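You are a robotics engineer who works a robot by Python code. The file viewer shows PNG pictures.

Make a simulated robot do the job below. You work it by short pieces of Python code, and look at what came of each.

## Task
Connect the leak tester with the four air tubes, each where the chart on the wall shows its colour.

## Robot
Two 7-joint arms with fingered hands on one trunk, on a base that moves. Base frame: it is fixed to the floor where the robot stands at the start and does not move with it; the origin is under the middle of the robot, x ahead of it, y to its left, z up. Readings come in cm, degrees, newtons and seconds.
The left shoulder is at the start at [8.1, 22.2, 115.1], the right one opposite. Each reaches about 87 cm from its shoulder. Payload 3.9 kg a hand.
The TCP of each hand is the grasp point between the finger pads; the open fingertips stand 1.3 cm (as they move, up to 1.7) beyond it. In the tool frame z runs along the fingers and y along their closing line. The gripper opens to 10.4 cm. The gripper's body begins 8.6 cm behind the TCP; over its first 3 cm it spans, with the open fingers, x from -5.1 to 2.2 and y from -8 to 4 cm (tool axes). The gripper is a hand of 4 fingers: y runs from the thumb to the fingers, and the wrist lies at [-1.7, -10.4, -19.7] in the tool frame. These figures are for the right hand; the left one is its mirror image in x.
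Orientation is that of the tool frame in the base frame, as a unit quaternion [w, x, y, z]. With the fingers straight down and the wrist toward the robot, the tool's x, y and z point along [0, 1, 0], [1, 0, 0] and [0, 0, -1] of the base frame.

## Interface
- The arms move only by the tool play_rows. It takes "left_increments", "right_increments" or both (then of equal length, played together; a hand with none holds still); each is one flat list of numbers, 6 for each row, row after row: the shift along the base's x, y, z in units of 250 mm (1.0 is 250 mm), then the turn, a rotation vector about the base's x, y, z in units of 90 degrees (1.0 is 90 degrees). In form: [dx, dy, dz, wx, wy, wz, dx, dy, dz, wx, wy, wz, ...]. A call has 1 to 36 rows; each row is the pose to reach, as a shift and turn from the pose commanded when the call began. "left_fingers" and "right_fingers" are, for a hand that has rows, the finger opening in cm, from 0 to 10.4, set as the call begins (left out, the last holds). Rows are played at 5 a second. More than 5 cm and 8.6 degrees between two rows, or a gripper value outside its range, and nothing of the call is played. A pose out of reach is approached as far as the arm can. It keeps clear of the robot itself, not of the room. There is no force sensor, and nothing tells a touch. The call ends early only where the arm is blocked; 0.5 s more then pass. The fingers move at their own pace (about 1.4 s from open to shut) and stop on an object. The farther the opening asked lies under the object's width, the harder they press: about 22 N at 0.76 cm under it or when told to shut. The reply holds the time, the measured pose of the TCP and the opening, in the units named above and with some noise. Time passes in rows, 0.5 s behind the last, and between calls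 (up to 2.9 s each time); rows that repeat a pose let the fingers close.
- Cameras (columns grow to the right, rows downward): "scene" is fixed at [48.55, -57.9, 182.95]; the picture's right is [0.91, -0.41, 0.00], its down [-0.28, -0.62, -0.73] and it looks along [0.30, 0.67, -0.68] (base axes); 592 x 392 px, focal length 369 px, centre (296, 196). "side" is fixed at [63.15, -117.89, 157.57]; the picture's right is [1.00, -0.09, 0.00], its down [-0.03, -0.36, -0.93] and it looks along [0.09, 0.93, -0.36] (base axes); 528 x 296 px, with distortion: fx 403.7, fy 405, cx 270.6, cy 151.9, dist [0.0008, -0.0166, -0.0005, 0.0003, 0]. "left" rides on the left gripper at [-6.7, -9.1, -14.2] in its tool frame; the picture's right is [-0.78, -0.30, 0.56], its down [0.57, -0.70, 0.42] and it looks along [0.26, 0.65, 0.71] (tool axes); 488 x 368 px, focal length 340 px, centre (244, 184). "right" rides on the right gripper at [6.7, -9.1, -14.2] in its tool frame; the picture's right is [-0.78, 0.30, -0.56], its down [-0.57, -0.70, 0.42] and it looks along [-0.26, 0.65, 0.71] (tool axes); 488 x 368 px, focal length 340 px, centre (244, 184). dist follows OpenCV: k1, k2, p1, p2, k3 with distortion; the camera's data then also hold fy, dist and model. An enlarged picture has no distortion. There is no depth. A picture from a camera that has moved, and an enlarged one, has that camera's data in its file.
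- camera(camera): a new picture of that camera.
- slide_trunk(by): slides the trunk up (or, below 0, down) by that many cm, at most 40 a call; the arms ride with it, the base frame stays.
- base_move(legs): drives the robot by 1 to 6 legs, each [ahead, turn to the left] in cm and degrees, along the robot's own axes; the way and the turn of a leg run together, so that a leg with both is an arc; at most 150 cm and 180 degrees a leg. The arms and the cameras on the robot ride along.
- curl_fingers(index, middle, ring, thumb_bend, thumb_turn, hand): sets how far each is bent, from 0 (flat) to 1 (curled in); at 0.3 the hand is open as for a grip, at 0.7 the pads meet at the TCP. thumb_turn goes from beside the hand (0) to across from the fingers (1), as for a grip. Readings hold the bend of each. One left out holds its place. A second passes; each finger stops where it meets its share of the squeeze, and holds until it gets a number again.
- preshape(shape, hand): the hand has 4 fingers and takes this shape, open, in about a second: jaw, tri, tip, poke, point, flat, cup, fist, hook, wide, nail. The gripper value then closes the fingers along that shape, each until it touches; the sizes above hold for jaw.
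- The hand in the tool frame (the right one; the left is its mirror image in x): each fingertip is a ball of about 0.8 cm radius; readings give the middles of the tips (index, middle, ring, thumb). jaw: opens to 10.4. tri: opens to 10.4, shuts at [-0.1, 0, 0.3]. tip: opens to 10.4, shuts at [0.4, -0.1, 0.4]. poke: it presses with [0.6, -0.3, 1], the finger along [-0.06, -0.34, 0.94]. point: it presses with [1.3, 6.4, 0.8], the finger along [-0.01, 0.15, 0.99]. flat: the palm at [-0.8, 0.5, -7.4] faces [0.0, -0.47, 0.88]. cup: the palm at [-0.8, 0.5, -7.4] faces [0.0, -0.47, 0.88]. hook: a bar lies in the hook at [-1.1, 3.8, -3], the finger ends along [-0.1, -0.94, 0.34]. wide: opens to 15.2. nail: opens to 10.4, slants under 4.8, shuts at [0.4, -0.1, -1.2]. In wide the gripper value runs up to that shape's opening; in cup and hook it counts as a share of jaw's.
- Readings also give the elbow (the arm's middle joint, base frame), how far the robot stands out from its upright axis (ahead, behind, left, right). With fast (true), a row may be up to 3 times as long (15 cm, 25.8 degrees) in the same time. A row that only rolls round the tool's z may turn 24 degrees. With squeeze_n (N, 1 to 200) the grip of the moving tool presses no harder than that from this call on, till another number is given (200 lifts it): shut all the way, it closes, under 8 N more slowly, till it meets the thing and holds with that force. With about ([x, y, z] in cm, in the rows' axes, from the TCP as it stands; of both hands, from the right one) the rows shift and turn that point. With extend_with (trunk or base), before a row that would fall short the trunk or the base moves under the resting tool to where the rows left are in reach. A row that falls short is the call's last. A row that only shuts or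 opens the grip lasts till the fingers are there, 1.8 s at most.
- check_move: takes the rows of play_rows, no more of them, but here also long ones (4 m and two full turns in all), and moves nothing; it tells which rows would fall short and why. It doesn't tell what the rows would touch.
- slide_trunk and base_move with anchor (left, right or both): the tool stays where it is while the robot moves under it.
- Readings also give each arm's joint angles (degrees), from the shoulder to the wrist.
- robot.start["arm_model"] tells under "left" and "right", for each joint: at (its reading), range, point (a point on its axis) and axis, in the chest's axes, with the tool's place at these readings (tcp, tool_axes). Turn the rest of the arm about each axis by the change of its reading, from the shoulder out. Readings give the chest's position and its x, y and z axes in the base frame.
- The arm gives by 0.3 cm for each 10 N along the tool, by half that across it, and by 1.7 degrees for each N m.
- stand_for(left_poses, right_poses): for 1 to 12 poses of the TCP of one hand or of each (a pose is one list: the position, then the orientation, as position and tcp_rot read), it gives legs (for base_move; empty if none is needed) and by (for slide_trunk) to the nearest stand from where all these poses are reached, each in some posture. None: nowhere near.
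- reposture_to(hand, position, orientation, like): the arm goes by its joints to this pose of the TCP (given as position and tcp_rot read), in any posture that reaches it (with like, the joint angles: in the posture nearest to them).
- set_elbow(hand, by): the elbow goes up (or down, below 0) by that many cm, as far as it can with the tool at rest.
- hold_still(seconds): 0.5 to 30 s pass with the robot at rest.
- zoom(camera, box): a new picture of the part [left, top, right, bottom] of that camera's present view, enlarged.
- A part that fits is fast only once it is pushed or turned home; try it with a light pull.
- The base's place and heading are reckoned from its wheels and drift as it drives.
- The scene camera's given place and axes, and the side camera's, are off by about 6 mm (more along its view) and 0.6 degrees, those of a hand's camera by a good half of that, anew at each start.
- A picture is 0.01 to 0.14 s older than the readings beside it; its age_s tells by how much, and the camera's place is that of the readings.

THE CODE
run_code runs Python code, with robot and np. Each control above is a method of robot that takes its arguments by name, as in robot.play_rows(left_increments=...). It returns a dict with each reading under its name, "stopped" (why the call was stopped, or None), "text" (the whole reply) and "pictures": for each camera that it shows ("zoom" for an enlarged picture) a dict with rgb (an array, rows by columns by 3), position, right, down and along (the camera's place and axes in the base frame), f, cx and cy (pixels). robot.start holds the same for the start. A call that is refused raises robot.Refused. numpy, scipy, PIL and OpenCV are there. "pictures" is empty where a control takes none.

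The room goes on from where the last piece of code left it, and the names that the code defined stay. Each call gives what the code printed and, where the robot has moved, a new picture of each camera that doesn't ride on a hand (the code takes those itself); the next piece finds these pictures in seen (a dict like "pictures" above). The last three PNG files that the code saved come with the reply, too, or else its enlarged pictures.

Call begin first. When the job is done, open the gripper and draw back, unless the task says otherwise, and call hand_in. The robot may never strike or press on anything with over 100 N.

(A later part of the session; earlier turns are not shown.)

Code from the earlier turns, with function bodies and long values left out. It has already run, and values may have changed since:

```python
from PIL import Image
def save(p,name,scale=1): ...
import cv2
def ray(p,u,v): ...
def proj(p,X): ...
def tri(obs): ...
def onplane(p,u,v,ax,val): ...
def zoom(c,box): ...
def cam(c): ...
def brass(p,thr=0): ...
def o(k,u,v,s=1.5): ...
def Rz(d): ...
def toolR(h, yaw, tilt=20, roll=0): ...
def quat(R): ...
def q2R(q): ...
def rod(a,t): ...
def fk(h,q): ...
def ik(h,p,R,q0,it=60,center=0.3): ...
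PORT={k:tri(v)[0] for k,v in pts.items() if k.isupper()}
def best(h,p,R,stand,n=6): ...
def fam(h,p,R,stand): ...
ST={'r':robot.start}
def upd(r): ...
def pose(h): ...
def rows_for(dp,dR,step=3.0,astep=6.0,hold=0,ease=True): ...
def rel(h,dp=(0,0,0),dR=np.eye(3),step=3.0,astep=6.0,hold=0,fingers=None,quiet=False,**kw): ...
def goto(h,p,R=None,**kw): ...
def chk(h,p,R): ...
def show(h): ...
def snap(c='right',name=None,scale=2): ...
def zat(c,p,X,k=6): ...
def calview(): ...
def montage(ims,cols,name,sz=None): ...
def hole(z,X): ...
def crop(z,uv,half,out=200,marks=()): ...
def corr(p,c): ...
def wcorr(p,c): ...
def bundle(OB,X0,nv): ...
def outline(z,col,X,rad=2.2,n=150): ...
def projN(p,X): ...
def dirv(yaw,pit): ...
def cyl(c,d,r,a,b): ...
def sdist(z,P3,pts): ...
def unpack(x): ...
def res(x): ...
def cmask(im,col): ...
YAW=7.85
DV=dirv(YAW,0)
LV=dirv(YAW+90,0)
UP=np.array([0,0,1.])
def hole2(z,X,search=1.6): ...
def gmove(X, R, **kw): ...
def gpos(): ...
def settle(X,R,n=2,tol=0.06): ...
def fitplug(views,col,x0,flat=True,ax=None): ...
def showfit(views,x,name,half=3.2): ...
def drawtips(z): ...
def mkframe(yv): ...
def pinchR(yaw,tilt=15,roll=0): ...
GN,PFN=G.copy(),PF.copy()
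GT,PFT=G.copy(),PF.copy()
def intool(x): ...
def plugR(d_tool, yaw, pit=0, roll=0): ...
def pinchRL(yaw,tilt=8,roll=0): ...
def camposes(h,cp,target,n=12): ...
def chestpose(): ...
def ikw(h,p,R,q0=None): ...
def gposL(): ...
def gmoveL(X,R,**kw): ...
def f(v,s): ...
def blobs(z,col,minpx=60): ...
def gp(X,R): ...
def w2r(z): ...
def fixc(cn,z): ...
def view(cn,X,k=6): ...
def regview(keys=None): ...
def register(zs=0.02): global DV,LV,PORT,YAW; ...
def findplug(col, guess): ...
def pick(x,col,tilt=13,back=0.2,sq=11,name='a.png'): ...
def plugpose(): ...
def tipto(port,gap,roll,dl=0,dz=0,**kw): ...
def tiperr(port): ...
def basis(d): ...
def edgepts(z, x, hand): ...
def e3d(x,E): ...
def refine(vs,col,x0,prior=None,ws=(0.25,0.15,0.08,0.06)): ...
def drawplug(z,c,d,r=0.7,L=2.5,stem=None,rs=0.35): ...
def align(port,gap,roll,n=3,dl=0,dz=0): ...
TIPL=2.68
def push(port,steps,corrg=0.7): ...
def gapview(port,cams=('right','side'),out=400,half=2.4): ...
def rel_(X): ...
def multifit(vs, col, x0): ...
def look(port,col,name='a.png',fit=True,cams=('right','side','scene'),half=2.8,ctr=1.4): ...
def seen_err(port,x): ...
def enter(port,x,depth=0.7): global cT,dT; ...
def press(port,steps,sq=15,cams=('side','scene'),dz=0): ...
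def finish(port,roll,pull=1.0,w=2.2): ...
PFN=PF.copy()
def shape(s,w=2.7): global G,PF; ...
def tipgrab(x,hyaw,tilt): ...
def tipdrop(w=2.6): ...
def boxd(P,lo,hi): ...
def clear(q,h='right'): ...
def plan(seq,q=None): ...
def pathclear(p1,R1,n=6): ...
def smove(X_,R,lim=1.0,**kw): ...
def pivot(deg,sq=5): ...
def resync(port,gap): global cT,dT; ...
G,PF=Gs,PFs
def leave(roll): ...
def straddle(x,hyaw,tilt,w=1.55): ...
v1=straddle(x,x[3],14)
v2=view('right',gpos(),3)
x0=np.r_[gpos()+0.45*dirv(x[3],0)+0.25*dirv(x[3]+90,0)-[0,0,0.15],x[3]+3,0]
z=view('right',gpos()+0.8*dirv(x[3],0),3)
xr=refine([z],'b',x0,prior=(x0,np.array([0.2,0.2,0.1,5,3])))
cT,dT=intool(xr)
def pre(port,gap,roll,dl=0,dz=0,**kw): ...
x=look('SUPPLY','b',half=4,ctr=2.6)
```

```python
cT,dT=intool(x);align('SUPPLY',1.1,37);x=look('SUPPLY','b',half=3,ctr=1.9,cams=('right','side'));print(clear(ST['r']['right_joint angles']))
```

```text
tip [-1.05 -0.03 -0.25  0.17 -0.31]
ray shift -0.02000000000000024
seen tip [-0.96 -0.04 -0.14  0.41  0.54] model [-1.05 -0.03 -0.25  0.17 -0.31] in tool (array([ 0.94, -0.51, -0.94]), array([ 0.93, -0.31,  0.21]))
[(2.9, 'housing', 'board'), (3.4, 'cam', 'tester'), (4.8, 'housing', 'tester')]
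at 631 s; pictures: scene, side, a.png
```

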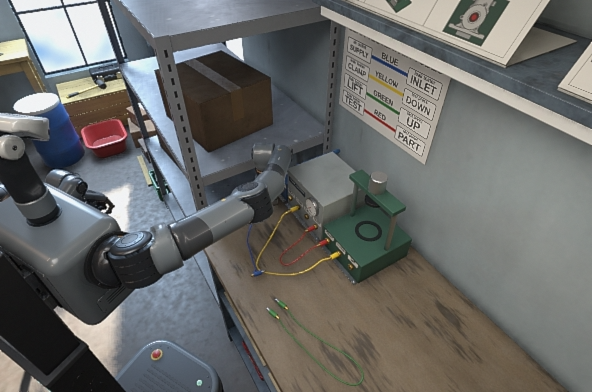

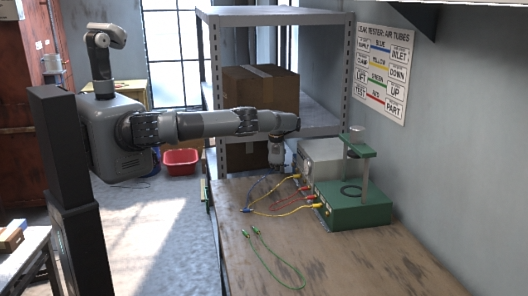

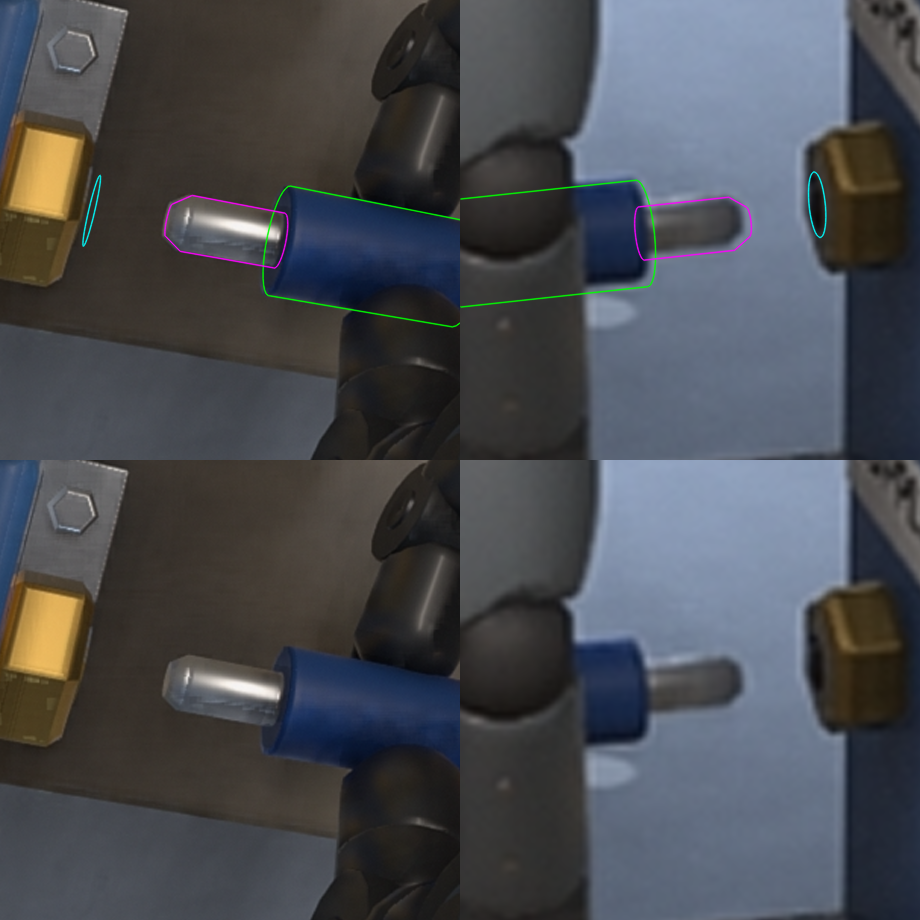

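```python
def enter(port,x,depth=0.7,dz=0.07,cams=('side','right')):
    global cT,dT
    cT,dT=intool(x);e=seen_err(port,x)
    rel('right',-e[1]*LV+(dz-e[2])*UP+(-e[0]-0.35)*DV,step=0.4,quiet=True);print(tiperr(port));ims=gapview(port,cams)
    rel('right',(0.35+depth)*DV,step=0.2,quiet=True);print(tiperr(port),ST['r']['right_fingertips'][0],ST['r']['right_fingertips'][3]);ims+=gapview(port,cams)
    montage(ims,4,'a.png')
enter('SUPPLY',x,0.85)
```

```text
[-0.21 -0.05  0.05  0.42  0.56]
[0.63 0.06 0.04 0.39 0.63] [0.79, 0.88, -1.22] [0.0, -1.45, -1.32]
at 634 s; pictures: scene, side, a.png
```

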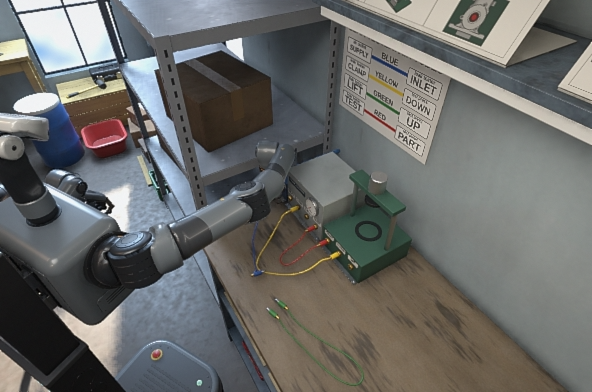

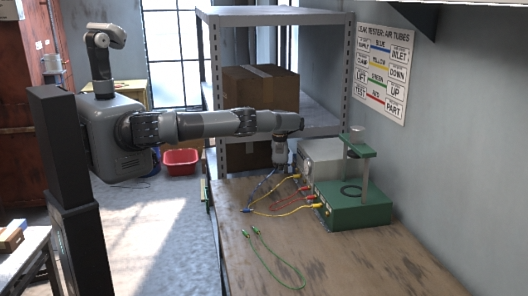

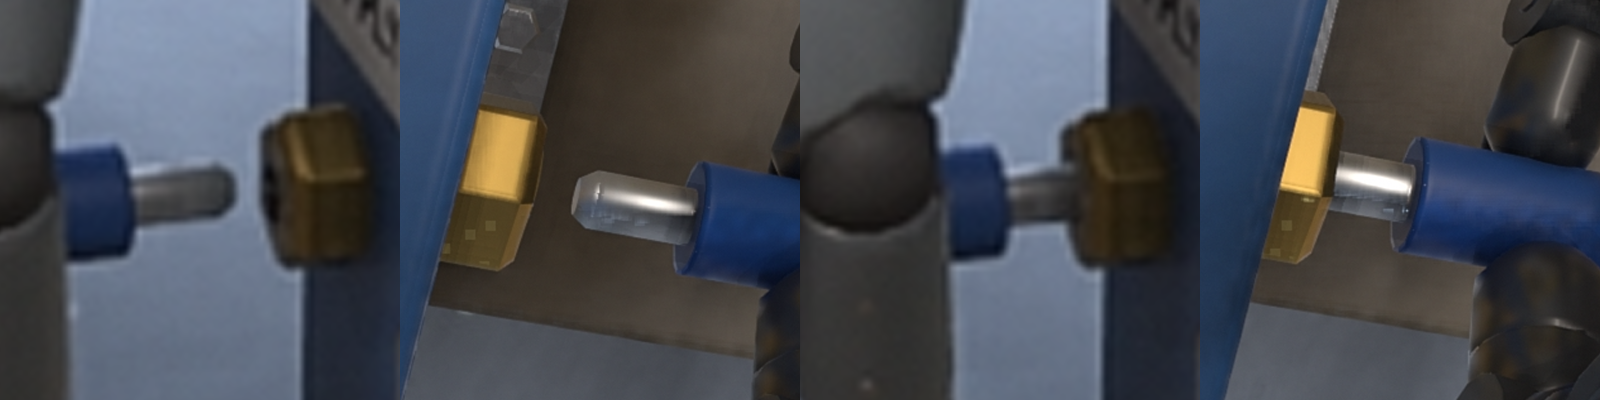

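```python
press('SUPPLY',[0.9,0.4,0.3],cams=('side','right'));print(clear(ST['r']['right_joint angles']))
```

```text
push 0.9 [1.31 0.01 0.06 0.43 0.53] 0.73 [0.79, 0.88, -1.22] [-0.05, -1.28, -1.33]
push 0.4 [1.56 0.04 0.04 0.57 0.46] 0.69 [0.79, 0.88, -1.22] [-0.17, -1.28, -1.39]
push 0.3 [1.91 0.07 0.19 0.43 0.53] 0.69 [0.79, 0.88, -1.22] [-0.15, -1.27, -1.33]
[(2.6, 'housing', 'tester'), (3.0, 'housing', 'board'), (3.6, 'cam', 'tester')]
at 638 s; pictures: scene, side, a.png
```

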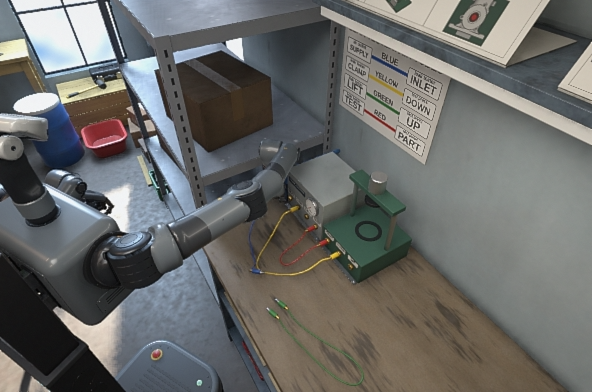

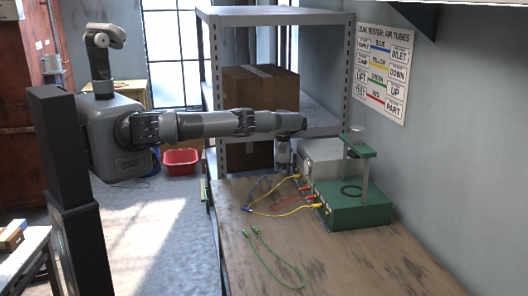

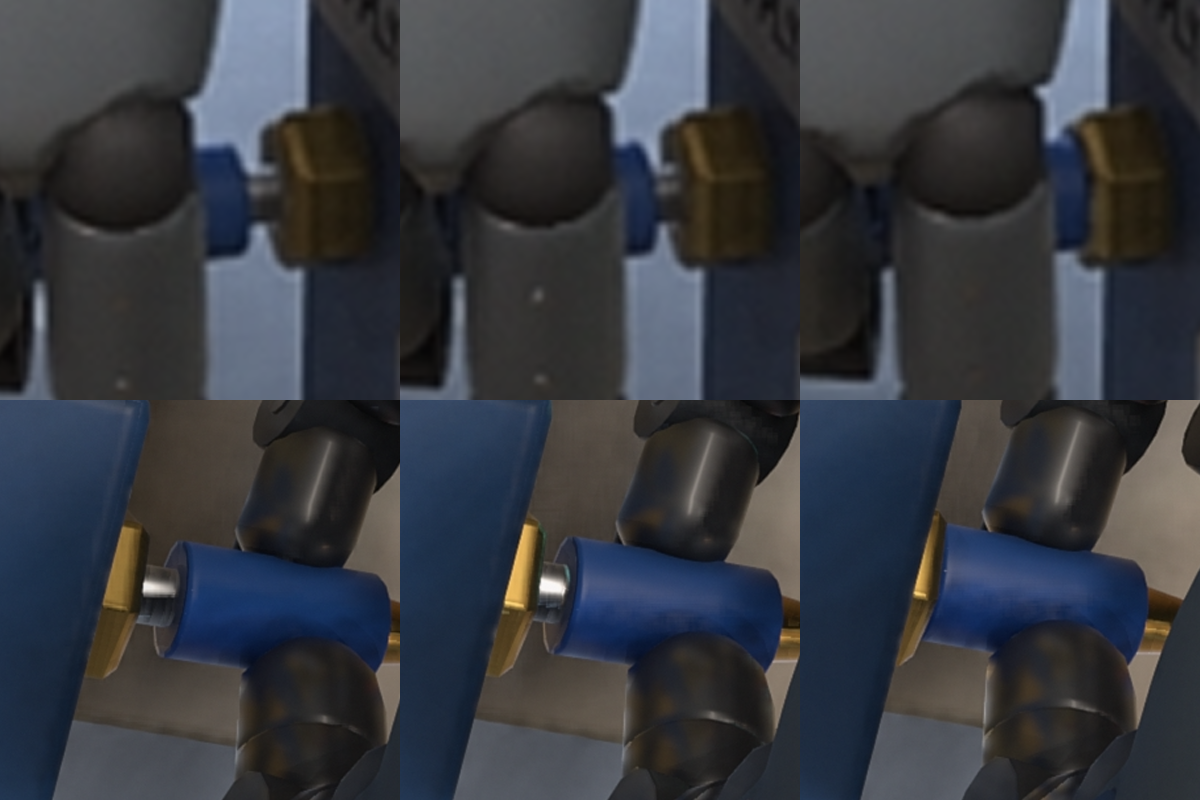

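```python
import inspect
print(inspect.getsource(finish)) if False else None
rel('right',0.15*DV,step=0.2,quiet=True); finish('SUPPLY',37)
print(gpos())
```

```text
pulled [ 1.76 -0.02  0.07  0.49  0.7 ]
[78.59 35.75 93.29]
at 644 s; pictures: scene, side, a.png
```

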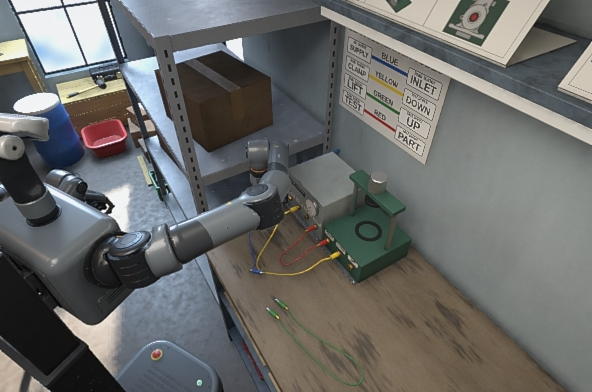

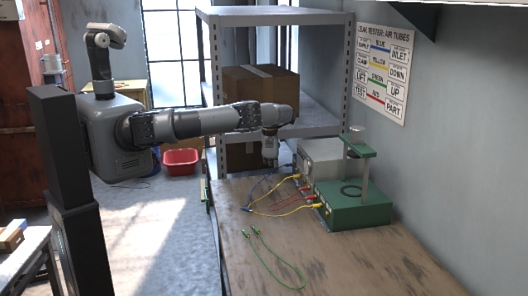

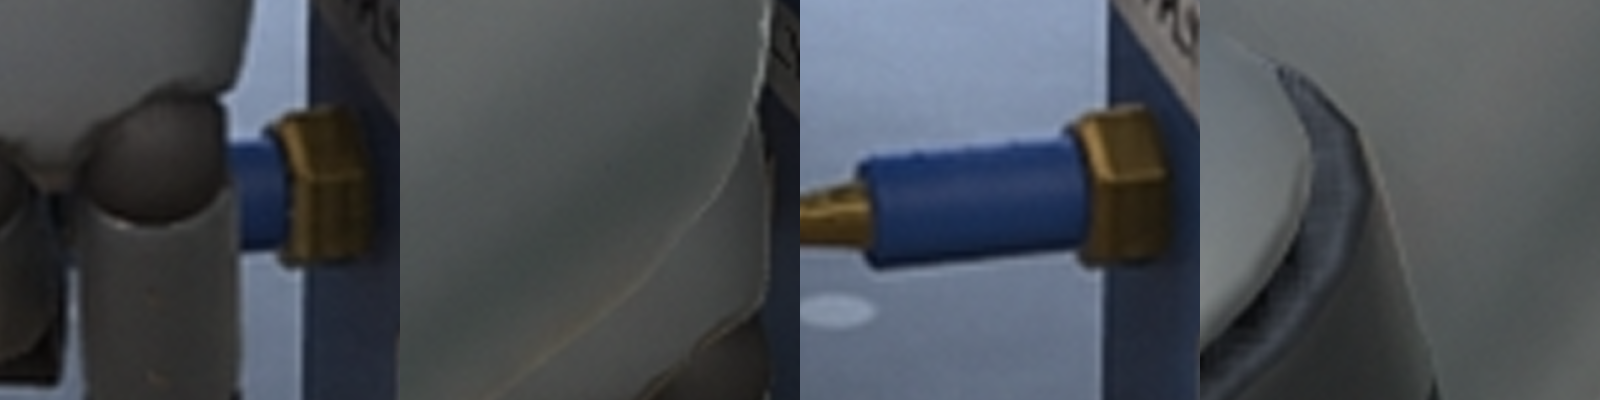

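```python
import inspect
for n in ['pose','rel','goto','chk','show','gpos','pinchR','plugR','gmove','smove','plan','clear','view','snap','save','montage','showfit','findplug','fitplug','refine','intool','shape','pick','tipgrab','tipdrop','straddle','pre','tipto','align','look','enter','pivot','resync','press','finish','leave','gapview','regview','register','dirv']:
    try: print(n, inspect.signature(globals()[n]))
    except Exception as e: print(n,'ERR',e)
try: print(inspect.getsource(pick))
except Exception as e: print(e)
print(PORT, DV, LV)
z=robot.zoom(camera='scene',box=[220,180,360,320])
z=robot.zoom(camera='side',box=[220,150,340,250])
```

```text
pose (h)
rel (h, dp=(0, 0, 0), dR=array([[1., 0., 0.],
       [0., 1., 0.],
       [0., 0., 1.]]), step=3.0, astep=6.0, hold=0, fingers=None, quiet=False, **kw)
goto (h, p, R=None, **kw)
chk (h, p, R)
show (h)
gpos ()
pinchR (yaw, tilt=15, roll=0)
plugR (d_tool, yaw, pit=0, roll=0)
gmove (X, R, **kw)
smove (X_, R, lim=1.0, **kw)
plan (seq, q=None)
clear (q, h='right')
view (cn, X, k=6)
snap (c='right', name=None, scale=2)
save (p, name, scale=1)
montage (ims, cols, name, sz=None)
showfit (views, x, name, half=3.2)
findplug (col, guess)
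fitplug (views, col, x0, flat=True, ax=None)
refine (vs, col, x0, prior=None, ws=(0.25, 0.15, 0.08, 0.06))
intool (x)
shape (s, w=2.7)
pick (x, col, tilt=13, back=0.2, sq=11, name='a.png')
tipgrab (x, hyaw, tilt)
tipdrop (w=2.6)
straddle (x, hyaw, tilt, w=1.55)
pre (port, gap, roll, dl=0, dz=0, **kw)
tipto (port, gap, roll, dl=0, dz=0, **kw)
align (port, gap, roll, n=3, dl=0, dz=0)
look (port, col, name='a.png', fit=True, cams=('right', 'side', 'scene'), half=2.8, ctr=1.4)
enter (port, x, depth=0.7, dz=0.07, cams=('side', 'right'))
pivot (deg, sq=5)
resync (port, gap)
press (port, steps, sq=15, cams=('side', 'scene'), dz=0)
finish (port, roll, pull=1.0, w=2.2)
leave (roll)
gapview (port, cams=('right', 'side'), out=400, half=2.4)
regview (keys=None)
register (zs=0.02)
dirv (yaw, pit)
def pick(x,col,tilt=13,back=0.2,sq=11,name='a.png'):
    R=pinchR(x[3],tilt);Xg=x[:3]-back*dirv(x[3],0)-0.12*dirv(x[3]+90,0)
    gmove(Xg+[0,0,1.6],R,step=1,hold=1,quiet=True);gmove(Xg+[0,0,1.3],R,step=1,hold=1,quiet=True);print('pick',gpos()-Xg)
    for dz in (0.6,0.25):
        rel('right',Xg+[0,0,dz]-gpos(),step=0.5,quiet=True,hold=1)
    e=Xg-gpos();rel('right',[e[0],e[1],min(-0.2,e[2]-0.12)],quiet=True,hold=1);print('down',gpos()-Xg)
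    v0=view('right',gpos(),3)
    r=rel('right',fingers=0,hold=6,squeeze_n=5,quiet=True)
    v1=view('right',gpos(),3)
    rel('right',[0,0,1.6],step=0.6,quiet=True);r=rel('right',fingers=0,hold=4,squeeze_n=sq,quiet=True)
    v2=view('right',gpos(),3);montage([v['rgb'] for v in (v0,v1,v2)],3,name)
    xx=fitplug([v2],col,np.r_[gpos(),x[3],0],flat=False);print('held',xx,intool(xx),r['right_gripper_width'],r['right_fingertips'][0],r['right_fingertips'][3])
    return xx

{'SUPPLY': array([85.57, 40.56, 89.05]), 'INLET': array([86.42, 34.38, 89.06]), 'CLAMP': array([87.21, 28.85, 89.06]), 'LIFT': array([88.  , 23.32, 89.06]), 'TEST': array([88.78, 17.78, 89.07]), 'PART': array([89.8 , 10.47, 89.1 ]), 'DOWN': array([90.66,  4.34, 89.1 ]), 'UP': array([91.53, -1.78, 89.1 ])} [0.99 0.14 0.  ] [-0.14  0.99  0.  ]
at 644 s; pictures: 1180_zoom.png, 1181_zoom.png
```

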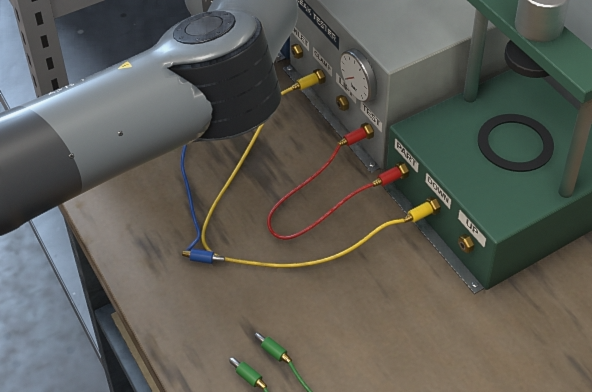

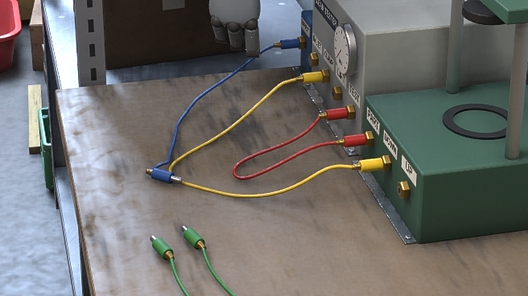

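```python
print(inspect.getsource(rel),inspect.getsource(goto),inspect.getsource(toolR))
seq=[([76,29,94],plugR(dT,YAW,0,20)),([72,20,94],pinchR(0,13)),([65,11,91],pinchR(-15,13))]
plan(seq)
```

```text
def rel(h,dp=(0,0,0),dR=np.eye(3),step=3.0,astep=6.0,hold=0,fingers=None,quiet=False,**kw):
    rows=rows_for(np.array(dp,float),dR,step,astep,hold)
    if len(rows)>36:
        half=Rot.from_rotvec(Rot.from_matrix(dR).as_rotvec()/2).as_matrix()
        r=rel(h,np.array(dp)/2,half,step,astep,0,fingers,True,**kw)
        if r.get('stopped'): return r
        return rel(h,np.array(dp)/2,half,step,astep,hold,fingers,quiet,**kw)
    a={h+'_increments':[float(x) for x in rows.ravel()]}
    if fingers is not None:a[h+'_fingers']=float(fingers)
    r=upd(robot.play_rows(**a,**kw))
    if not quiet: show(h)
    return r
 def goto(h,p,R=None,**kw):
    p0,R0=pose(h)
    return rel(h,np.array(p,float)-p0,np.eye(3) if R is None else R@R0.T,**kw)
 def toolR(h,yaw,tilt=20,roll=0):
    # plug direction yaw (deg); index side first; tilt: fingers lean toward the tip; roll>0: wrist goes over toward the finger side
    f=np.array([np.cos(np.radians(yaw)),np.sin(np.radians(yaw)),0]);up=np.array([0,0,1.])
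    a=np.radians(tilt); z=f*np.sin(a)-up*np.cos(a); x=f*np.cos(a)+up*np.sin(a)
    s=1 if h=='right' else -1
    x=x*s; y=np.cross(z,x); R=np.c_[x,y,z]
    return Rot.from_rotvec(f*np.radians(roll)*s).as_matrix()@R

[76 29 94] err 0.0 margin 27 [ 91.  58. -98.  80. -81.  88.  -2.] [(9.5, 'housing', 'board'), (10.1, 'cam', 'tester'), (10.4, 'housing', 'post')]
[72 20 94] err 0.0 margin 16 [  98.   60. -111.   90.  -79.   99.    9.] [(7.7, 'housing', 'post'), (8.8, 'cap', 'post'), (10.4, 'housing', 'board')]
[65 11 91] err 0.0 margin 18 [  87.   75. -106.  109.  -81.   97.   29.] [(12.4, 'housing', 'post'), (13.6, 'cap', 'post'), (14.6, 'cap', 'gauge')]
at 644 s; pictures: none, as the robot has not moved
```

```python
smove([76,29,94],plugR(dT,YAW,0,20),step=2)
smove([72,20,94],pinchR(0,13),step=2)
smove([65,11,90.5],pinchR(-20,13),step=2,fingers=2.6)
x,z=findplug('b',[65,11,-25]);print(x)
showfit([z],x,'a.png')
save(z,'b.png',2)
snap(name='c.png')
```

```text
at [76.06 29.12 93.98] path (8.1, 'housing', 'board') 26 now (9.4, 'housing', 'board') [91.0, 58.2, -98.3, 79.9, -80.4, 88.1, -2.4]
at [72.14 19.98 94.08] path (7.7, 'housing', 'post') 15 now (7.8, 'housing', 'post') [93.2, 60.9, -104.3, 90.2, -82.6, 102.3, 9.8]
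at [64.79 10.92 90.5 ] path (8.3, 'housing', 'post') 14 now (12.9, 'housing', 'post') [87.2, 74.2, -107.4, 107.3, -78.0, 95.1, 32.3]
[ 65.21  11.64  84.82 -33.71  -0.01]
at 649 s; pictures: scene, side, a.png, b.png, c.png
```

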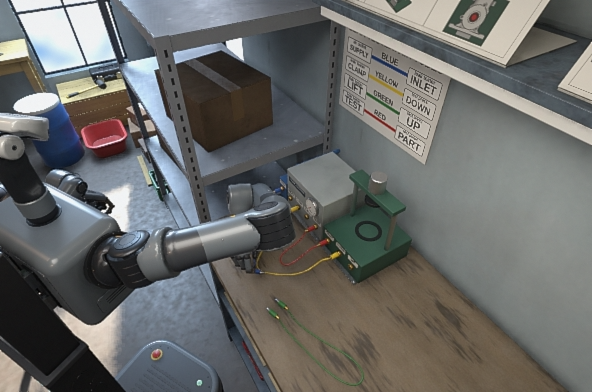

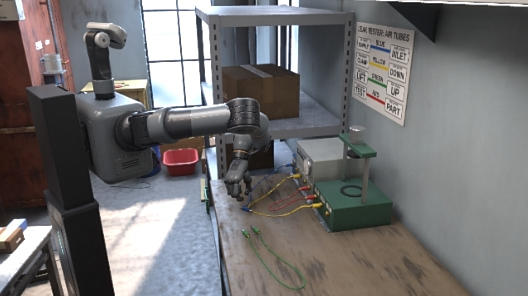

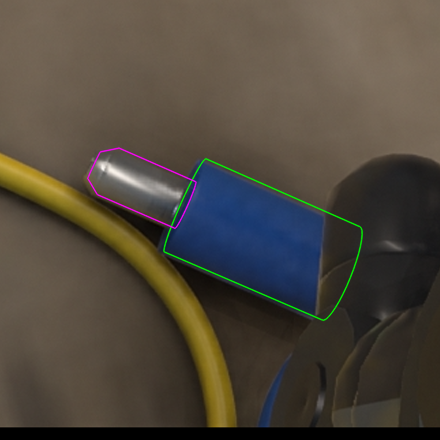

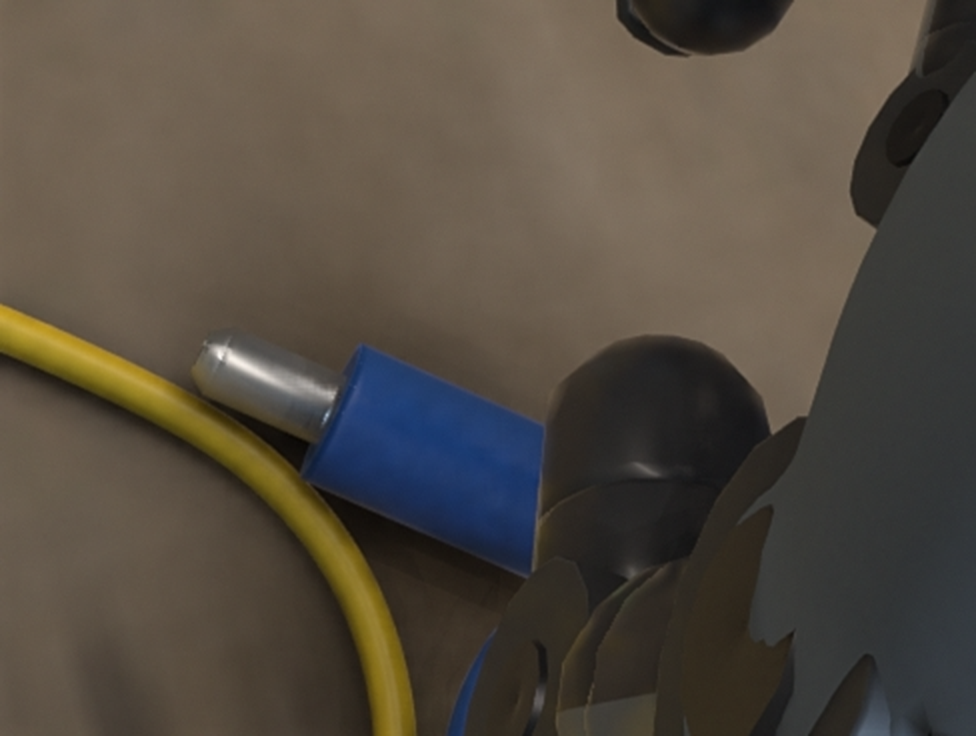

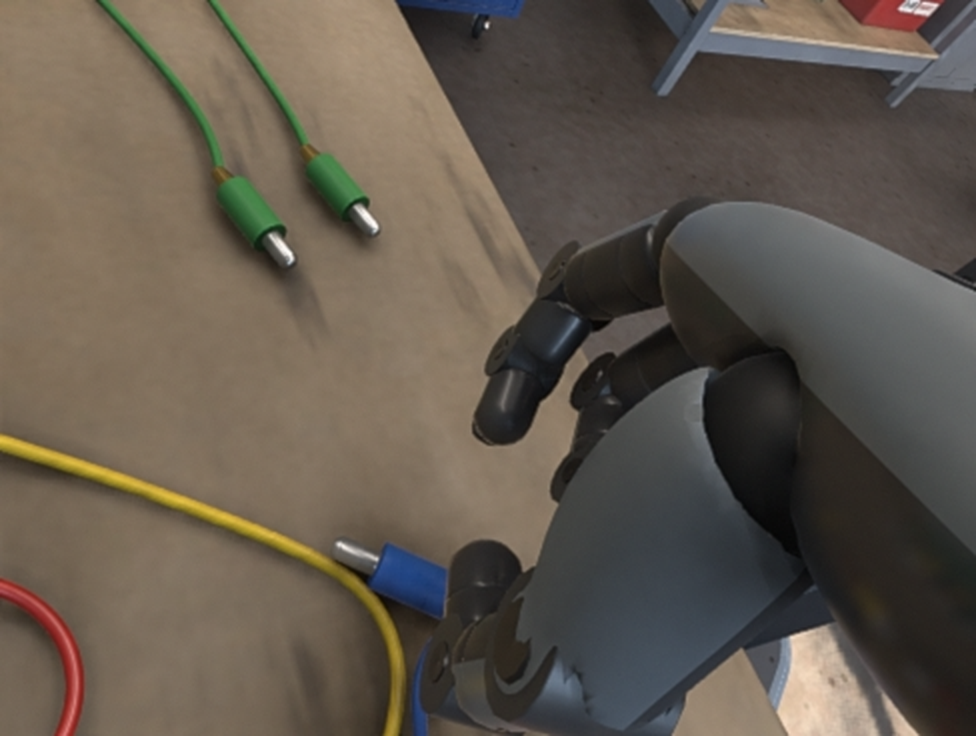

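```python
xb=x.copy()
shape('tip',2.4)
print(GT,GN,PFT,PFN)
def tipsw():
    p,R=pose('right');return (p+np.array(ST['r']['right_fingertips'])@R.T).round(2)
print(gpos(),tipsw())
def ortho(p,x0,x1,y0,y1,zp=84.3,s=30):
    # top view: up = +x, left = +y
    xs=np.arange(x1,x0,-1/s);ys=np.arange(y1,y0,-1/s);XX,YY=np.meshgrid(xs,ys,indexing='ij')
    P=np.c_[XX.ravel(),YY.ravel(),np.full(XX.size,zp)]-p['position']
    d=P@p['along'];u=p['cx']+p['f']*(P@p['right'])/d;v=p['cy']+p['f']*(P@p['down'])/d
    im=cv2.remap(np.ascontiguousarray(p['rgb']),(u-0.5).reshape(XX.shape).astype(np.float32),(v-0.5).reshape(XX.shape).astype(np.float32),cv2.INTER_CUBIC)
    for xv in range(int(np.ceil(x0/5))*5,int(x1)+1,5):
        cv2.putText(im,str(xv),(2,int((x1-xv)*s)),0,0.45,(255,255,255),1)
        for yv in range(int(np.ceil(y0/5))*5,int(y1)+1,5):
            cv2.circle(im,(int((y1-yv)*s),int((x1-xv)*s)),2,(255,255,255),-1)
    for yv in range(int(np.ceil(y0/5))*5,int(y1)+1,5): cv2.putText(im,str(yv),(int((y1-yv)*s),12),0,0.45,(255,255,255),1)
    return im
z=view('side',[68,15,84.5],4)
Image.fromarray(ortho(z,50,90,-10,42,s=18)).save('a.png')
p=fixc('right',cam('right'))
Image.fromarray(ortho(p,50,80,-10,25,s=25)).save('b.png')
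```

```text
tip 2.43 [0.8, 1.87, 0.39] [-0.02, -2.15, 0.32]
[ 0.41 -0.09  0.33] [ 0.42 -0.04 -1.28] [[ 0.96  0.28 -0.01]
 [-0.28  0.96 -0.03]
 [ 0.    0.03  1.  ]] [[ 0.96  0.27 -0.01]
 [-0.27  0.96 -0.03]
 [ 0.    0.03  1.  ]]
[65.15 10.84 89.04] [[64.32  9.02 89.01]
 [63.05 12.34 93.52]
 [61.69 13.92 93.87]
 [66.02 12.76 89.01]]
at 653 s; pictures: scene, side, a.png, b.png
```

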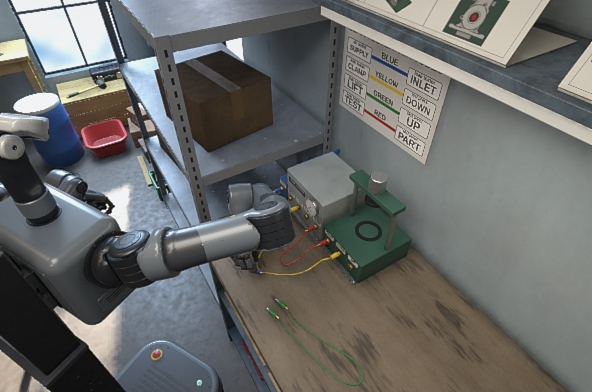

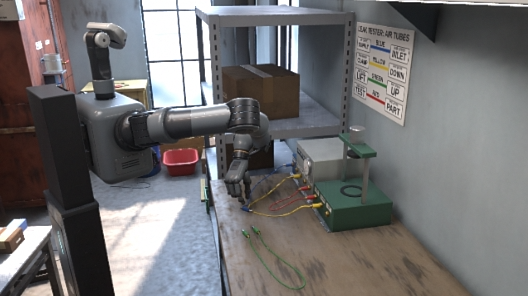

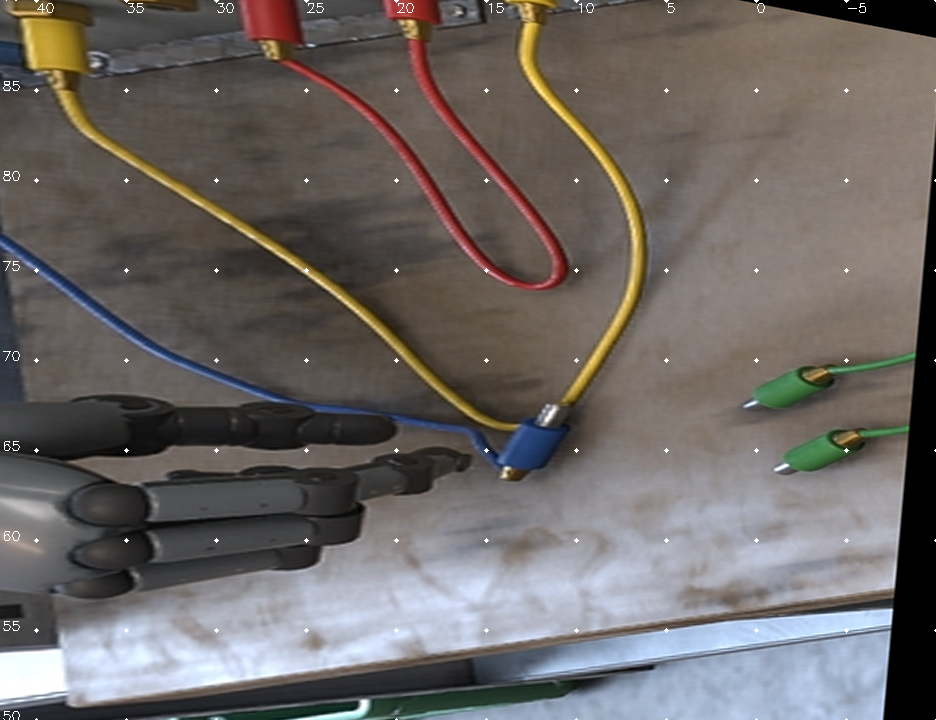

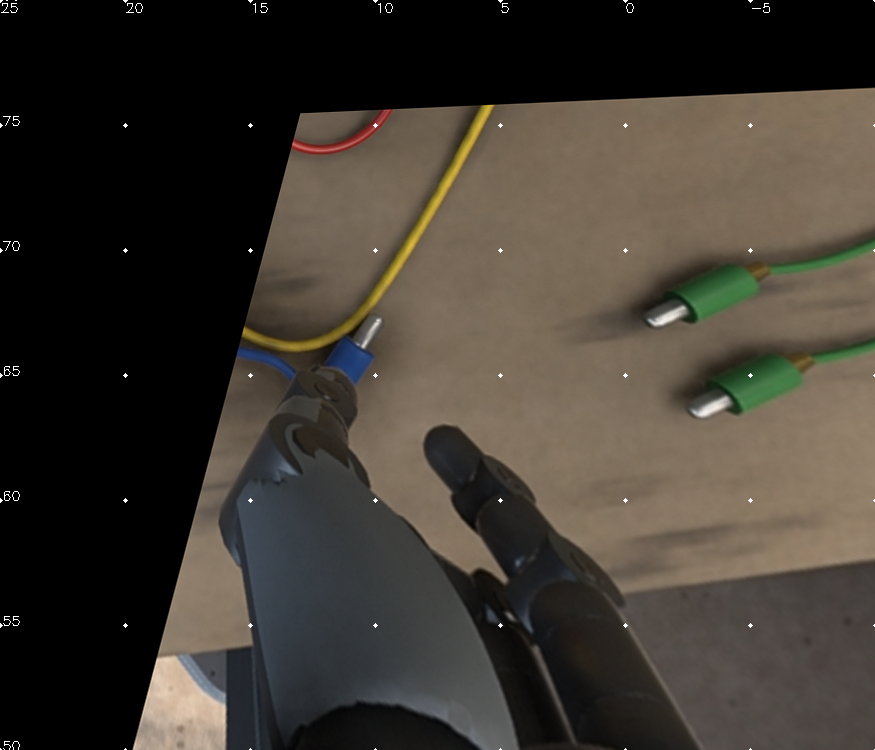

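```python
plan([([65.2,11.6,85.4],pinchR(-34,8)),([63.5,11.6,85.4],pinchR(-60,8)),([62,11.8,85.4],pinchR(-90,8)),([62,11.8,85.4],pinchR(-105,8))])
```

```text
[65.2 11.6 85.4] err 0.0 margin 22 [ 75.  73. -99.  99. -73.  93.  35.] [(9.0, 'cap', 'gauge'), (9.1, 'fore', 'gauge'), (10.3, 'cap', 'tester')]
[63.5 11.6 85.4] err 0.0 margin 27 [ 66.  78. -91.  99. -64.  87.  53.] [(7.9, 'cap', 'gauge'), (7.9, 'fore', 'gauge'), (9.3, 'cap', 'tester')]
[62.  11.8 85.4] err 0.0 margin 38 [ 52.  85. -79. 102. -57.  76.  72.] [(9.4, 'fore', 'gauge'), (9.5, 'cap', 'gauge'), (10.5, 'fore', 'tester')]
[62.  11.8 85.4] err 0.0 margin 39 [ 44.  89. -72. 104. -54.  69.  80.] [(11.5, 'fore', 'gauge'), (11.7, 'cap', 'gauge'), (12.2, 'fore', 'tester')]
at 653 s; pictures: none, as the robot has not moved
```

```python
R=pinchR(-36,8);Xg=np.array([xb[0]+0.1,xb[1]-0.07,85.4])
smove(Xg+[0,0,1.6],R,step=1,hold=1,fingers=2.2);gmove(Xg+[0,0,1.2],R,step=1,hold=1,quiet=True)
rel('right',Xg+[0,0,0.4]-gpos(),step=0.5,quiet=True,hold=1);e=Xg-gpos();rel('right',e,quiet=True,hold=1);print('down',gpos()-Xg)
v0=view('right',gpos(),3)
r=rel('right',fingers=1.35,hold=5,squeeze_n=3,quiet=True);print(r['right_gripper_width'],tipsw())
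v1=view('right',gpos(),3)
gmove([64.2,11.0,85.4],pinchR(-50,8),step=0.4,astep=3,quiet=True)
v2=view('right',gpos(),3);print(gpos())
montage([v['rgb'] for v in (v0,v1,v2)],3,'a.png')
```

```text
at [65.23 11.77 87.  ] path (9.1, 'cap', 'gauge') 19 now (9.1, 'cap', 'gauge') [81.9, 74.2, -105.8, 99.4, -68.3, 91.0, 35.4]
down [-0.06 -0.19  0.02]
1.68 [[64.5  10.33 85.46]
 [64.04 13.31 90.73]
 [63.1  14.97 91.16]
 [65.88 12.47 85.54]]
[64.25 11.11 85.44]
at 660 s; pictures: scene, side, a.png
```

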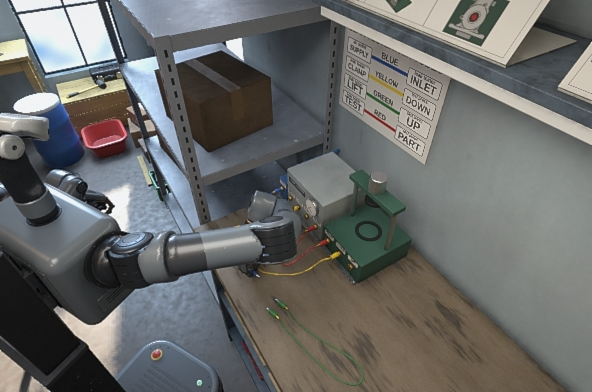

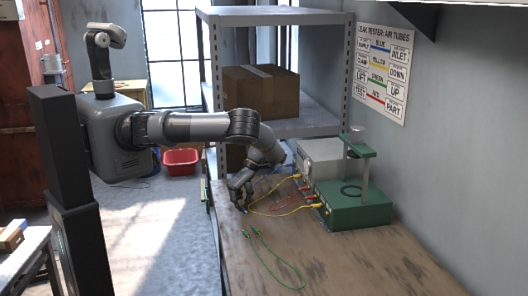

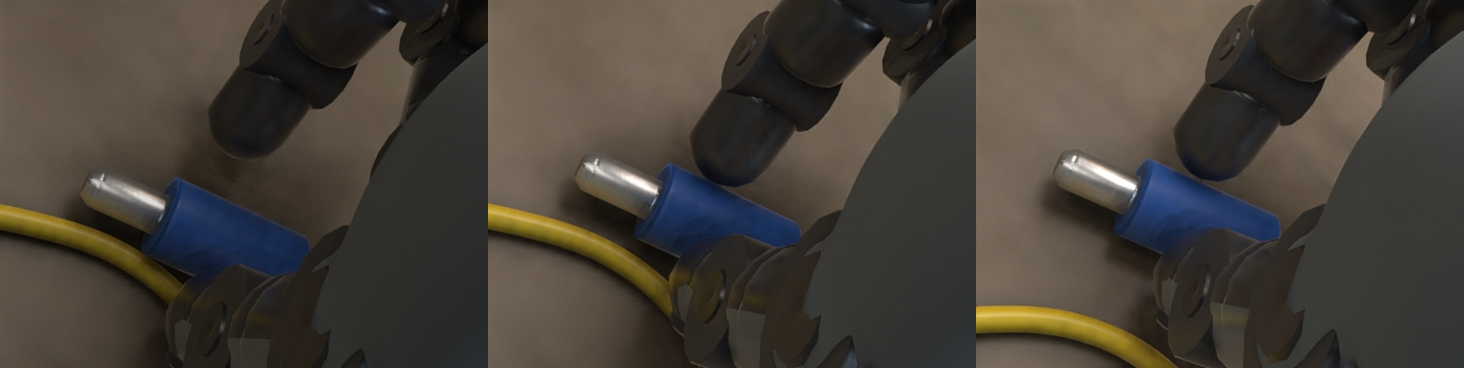

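```python
vs=[]
for X_,yw in (([63.2,11.0,85.38],-68),([62.4,11.2,85.38],-85),([62.0,11.2,85.38],-100)):
    gmove(X_,pinchR(yw,8),step=0.4,astep=3,quiet=True);vs.append(view('right',gpos(),3));print(gpos(),ST['r']['right_gripper_width'])
montage([v['rgb'] for v in vs],3,'a.png')
z=view('side',[64,13,84.5],6);save(z,'b.png',2)
```

```text
[63.31 10.91 85.29] 1.31
[62.26 11.45 85.61] 0.98
[61.97 11.09 85.14] 0.98
at 665 s; pictures: scene, side, a.png, b.png
```

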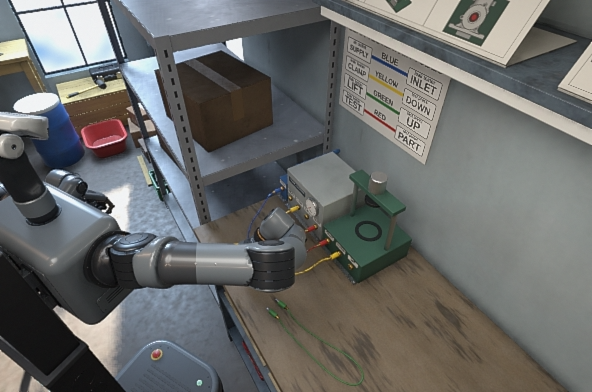

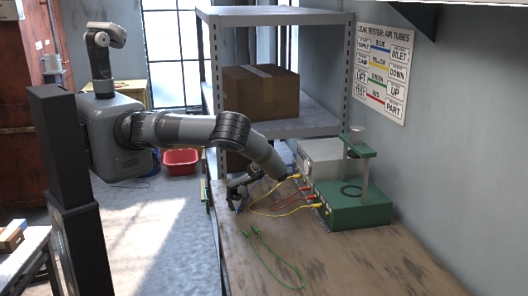

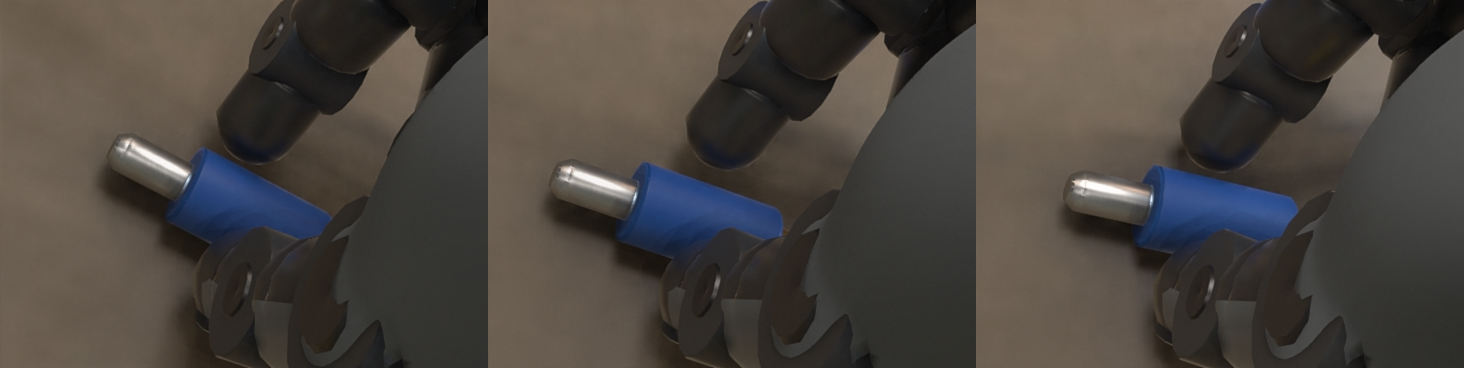

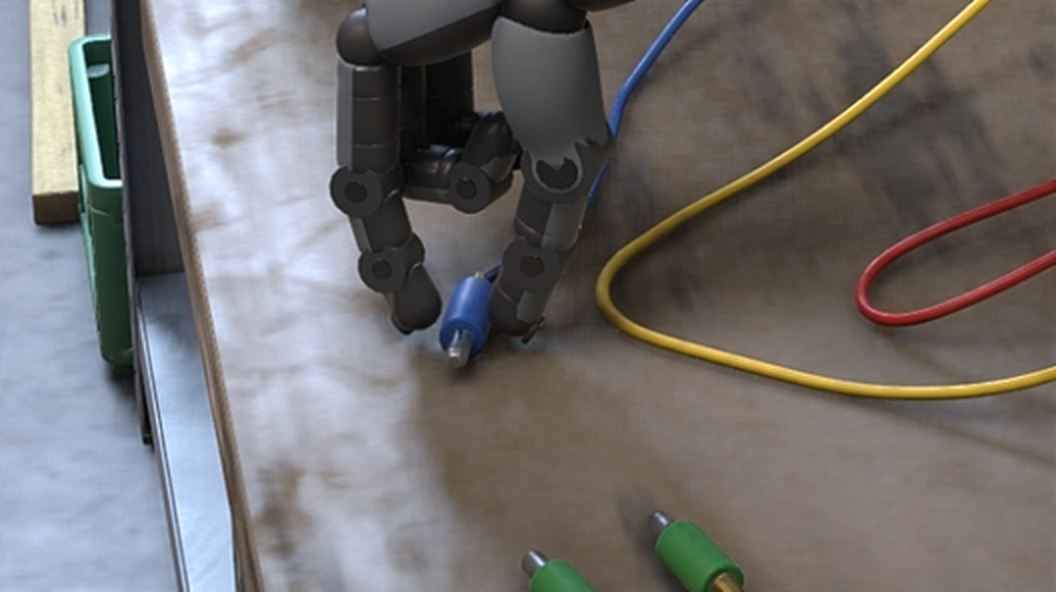

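```python
rel('right',fingers=2.4,hold=4,quiet=True);rel('right',[0,0,3.5],step=1,quiet=True)
shape('nail',2.6)
smove([62,11,89.5],pinchR(-92,13),step=1,hold=1)
x,z=findplug('b',[62,11,-90]);print(x);showfit([z],x,'a.png')
z=view('side',[64,13,84.5],6);save(z,'b.png',2)
```

```text
nail 2.62 [0.89, 2.0, -1.21] [0.09, -2.17, -1.33]
at [61.96 11.16 89.38] path (9.5, 'fore', 'gauge') 35 now (9.9, 'cap', 'gauge') [74.6, 87.5, -103.5, 104.0, -51.3, 74.9, 72.7]
[  62.06   10.31   84.82 -102.13   -0.  ]
at 677 s; pictures: scene, side, a.png, b.png
```

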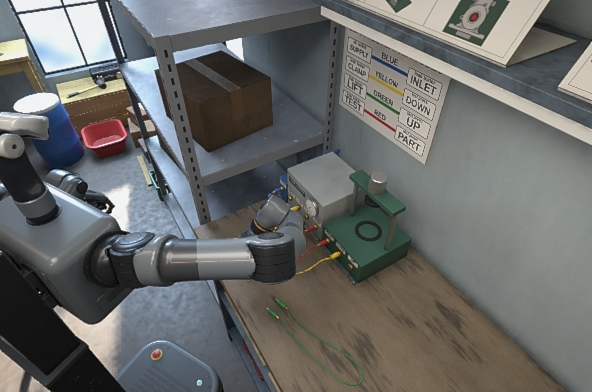

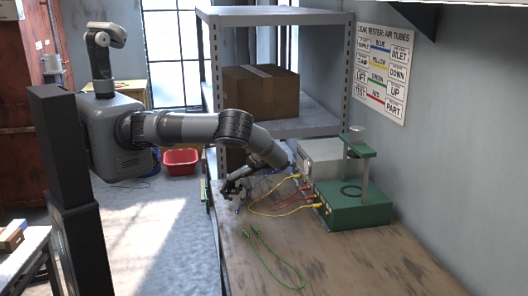

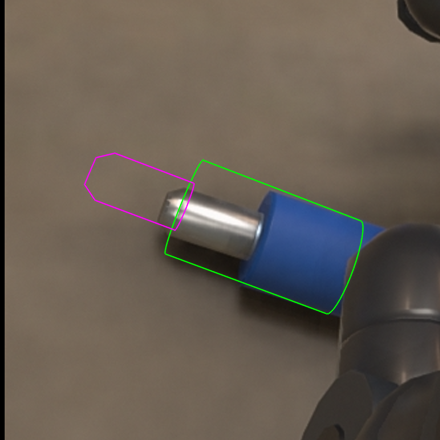

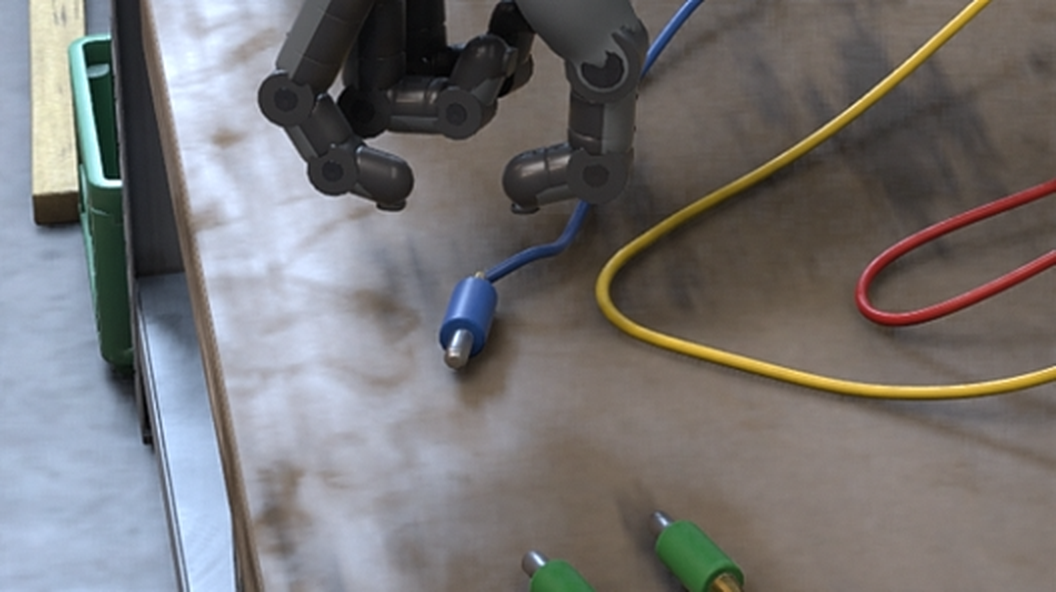

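```python
shape('tip',2.8)
R=pinchR(-92,8)
smove([62.3,11.2,86.8],R,step=1,hold=1);gmove([62.3,11.2,85.6],R,step=0.6,hold=1,quiet=True);gmove([62.3,11.2,85.05],R,step=0.4,hold=1,quiet=True);print(gpos(),tipsw())
rel('right',fingers=5,hold=3,quiet=True);print(tipsw())
rel('right',fingers=8,hold=4,quiet=True);print(tipsw())
z0=view('side',[64,13,84.5],6)
rel('right',[2.7,0.7,0],step=0.4,quiet=True);print(tipsw())
z1=view('side',[64,13,84.5],6)
rel('right',[-0.5,0,3.5],step=1,quiet=True)
z2=view('side',[64,13,84.5],6)
montage([z['rgb'] for z in (z0,z1,z2)],3,'a.png')
```

```text
tip 2.95 [0.93, 2.07, 0.36] [-0.1, -2.35, 0.31]
at [62.42 10.97 87.1 ] path (9.9, 'cap', 'gauge') 39 now (10.4, 'fore', 'gauge') [72.3, 88.7, -103.0, 103.8, -49.4, 71.6, 67.6]
[62.3  11.12 85.01] [[60.09 11.29 85.02]
 [63.14 13.12 89.69]
 [64.05 14.88 90.15]
 [64.61 10.91 85.  ]]
[[59.03 11.52 84.98]
 [63.12 13.09 89.69]
 [64.03 14.85 90.15]
 [65.52 10.46 85.07]]
[[57.59 11.87 84.95]
 [63.14 13.09 89.66]
 [64.05 14.85 90.12]
 [67.08 10.13 85.01]]
[[60.26 12.67 84.81]
 [65.79 13.89 89.55]
 [66.7  15.64 90.01]
 [69.53 10.78 84.95]]
at 689 s; pictures: scene, side, a.png
```

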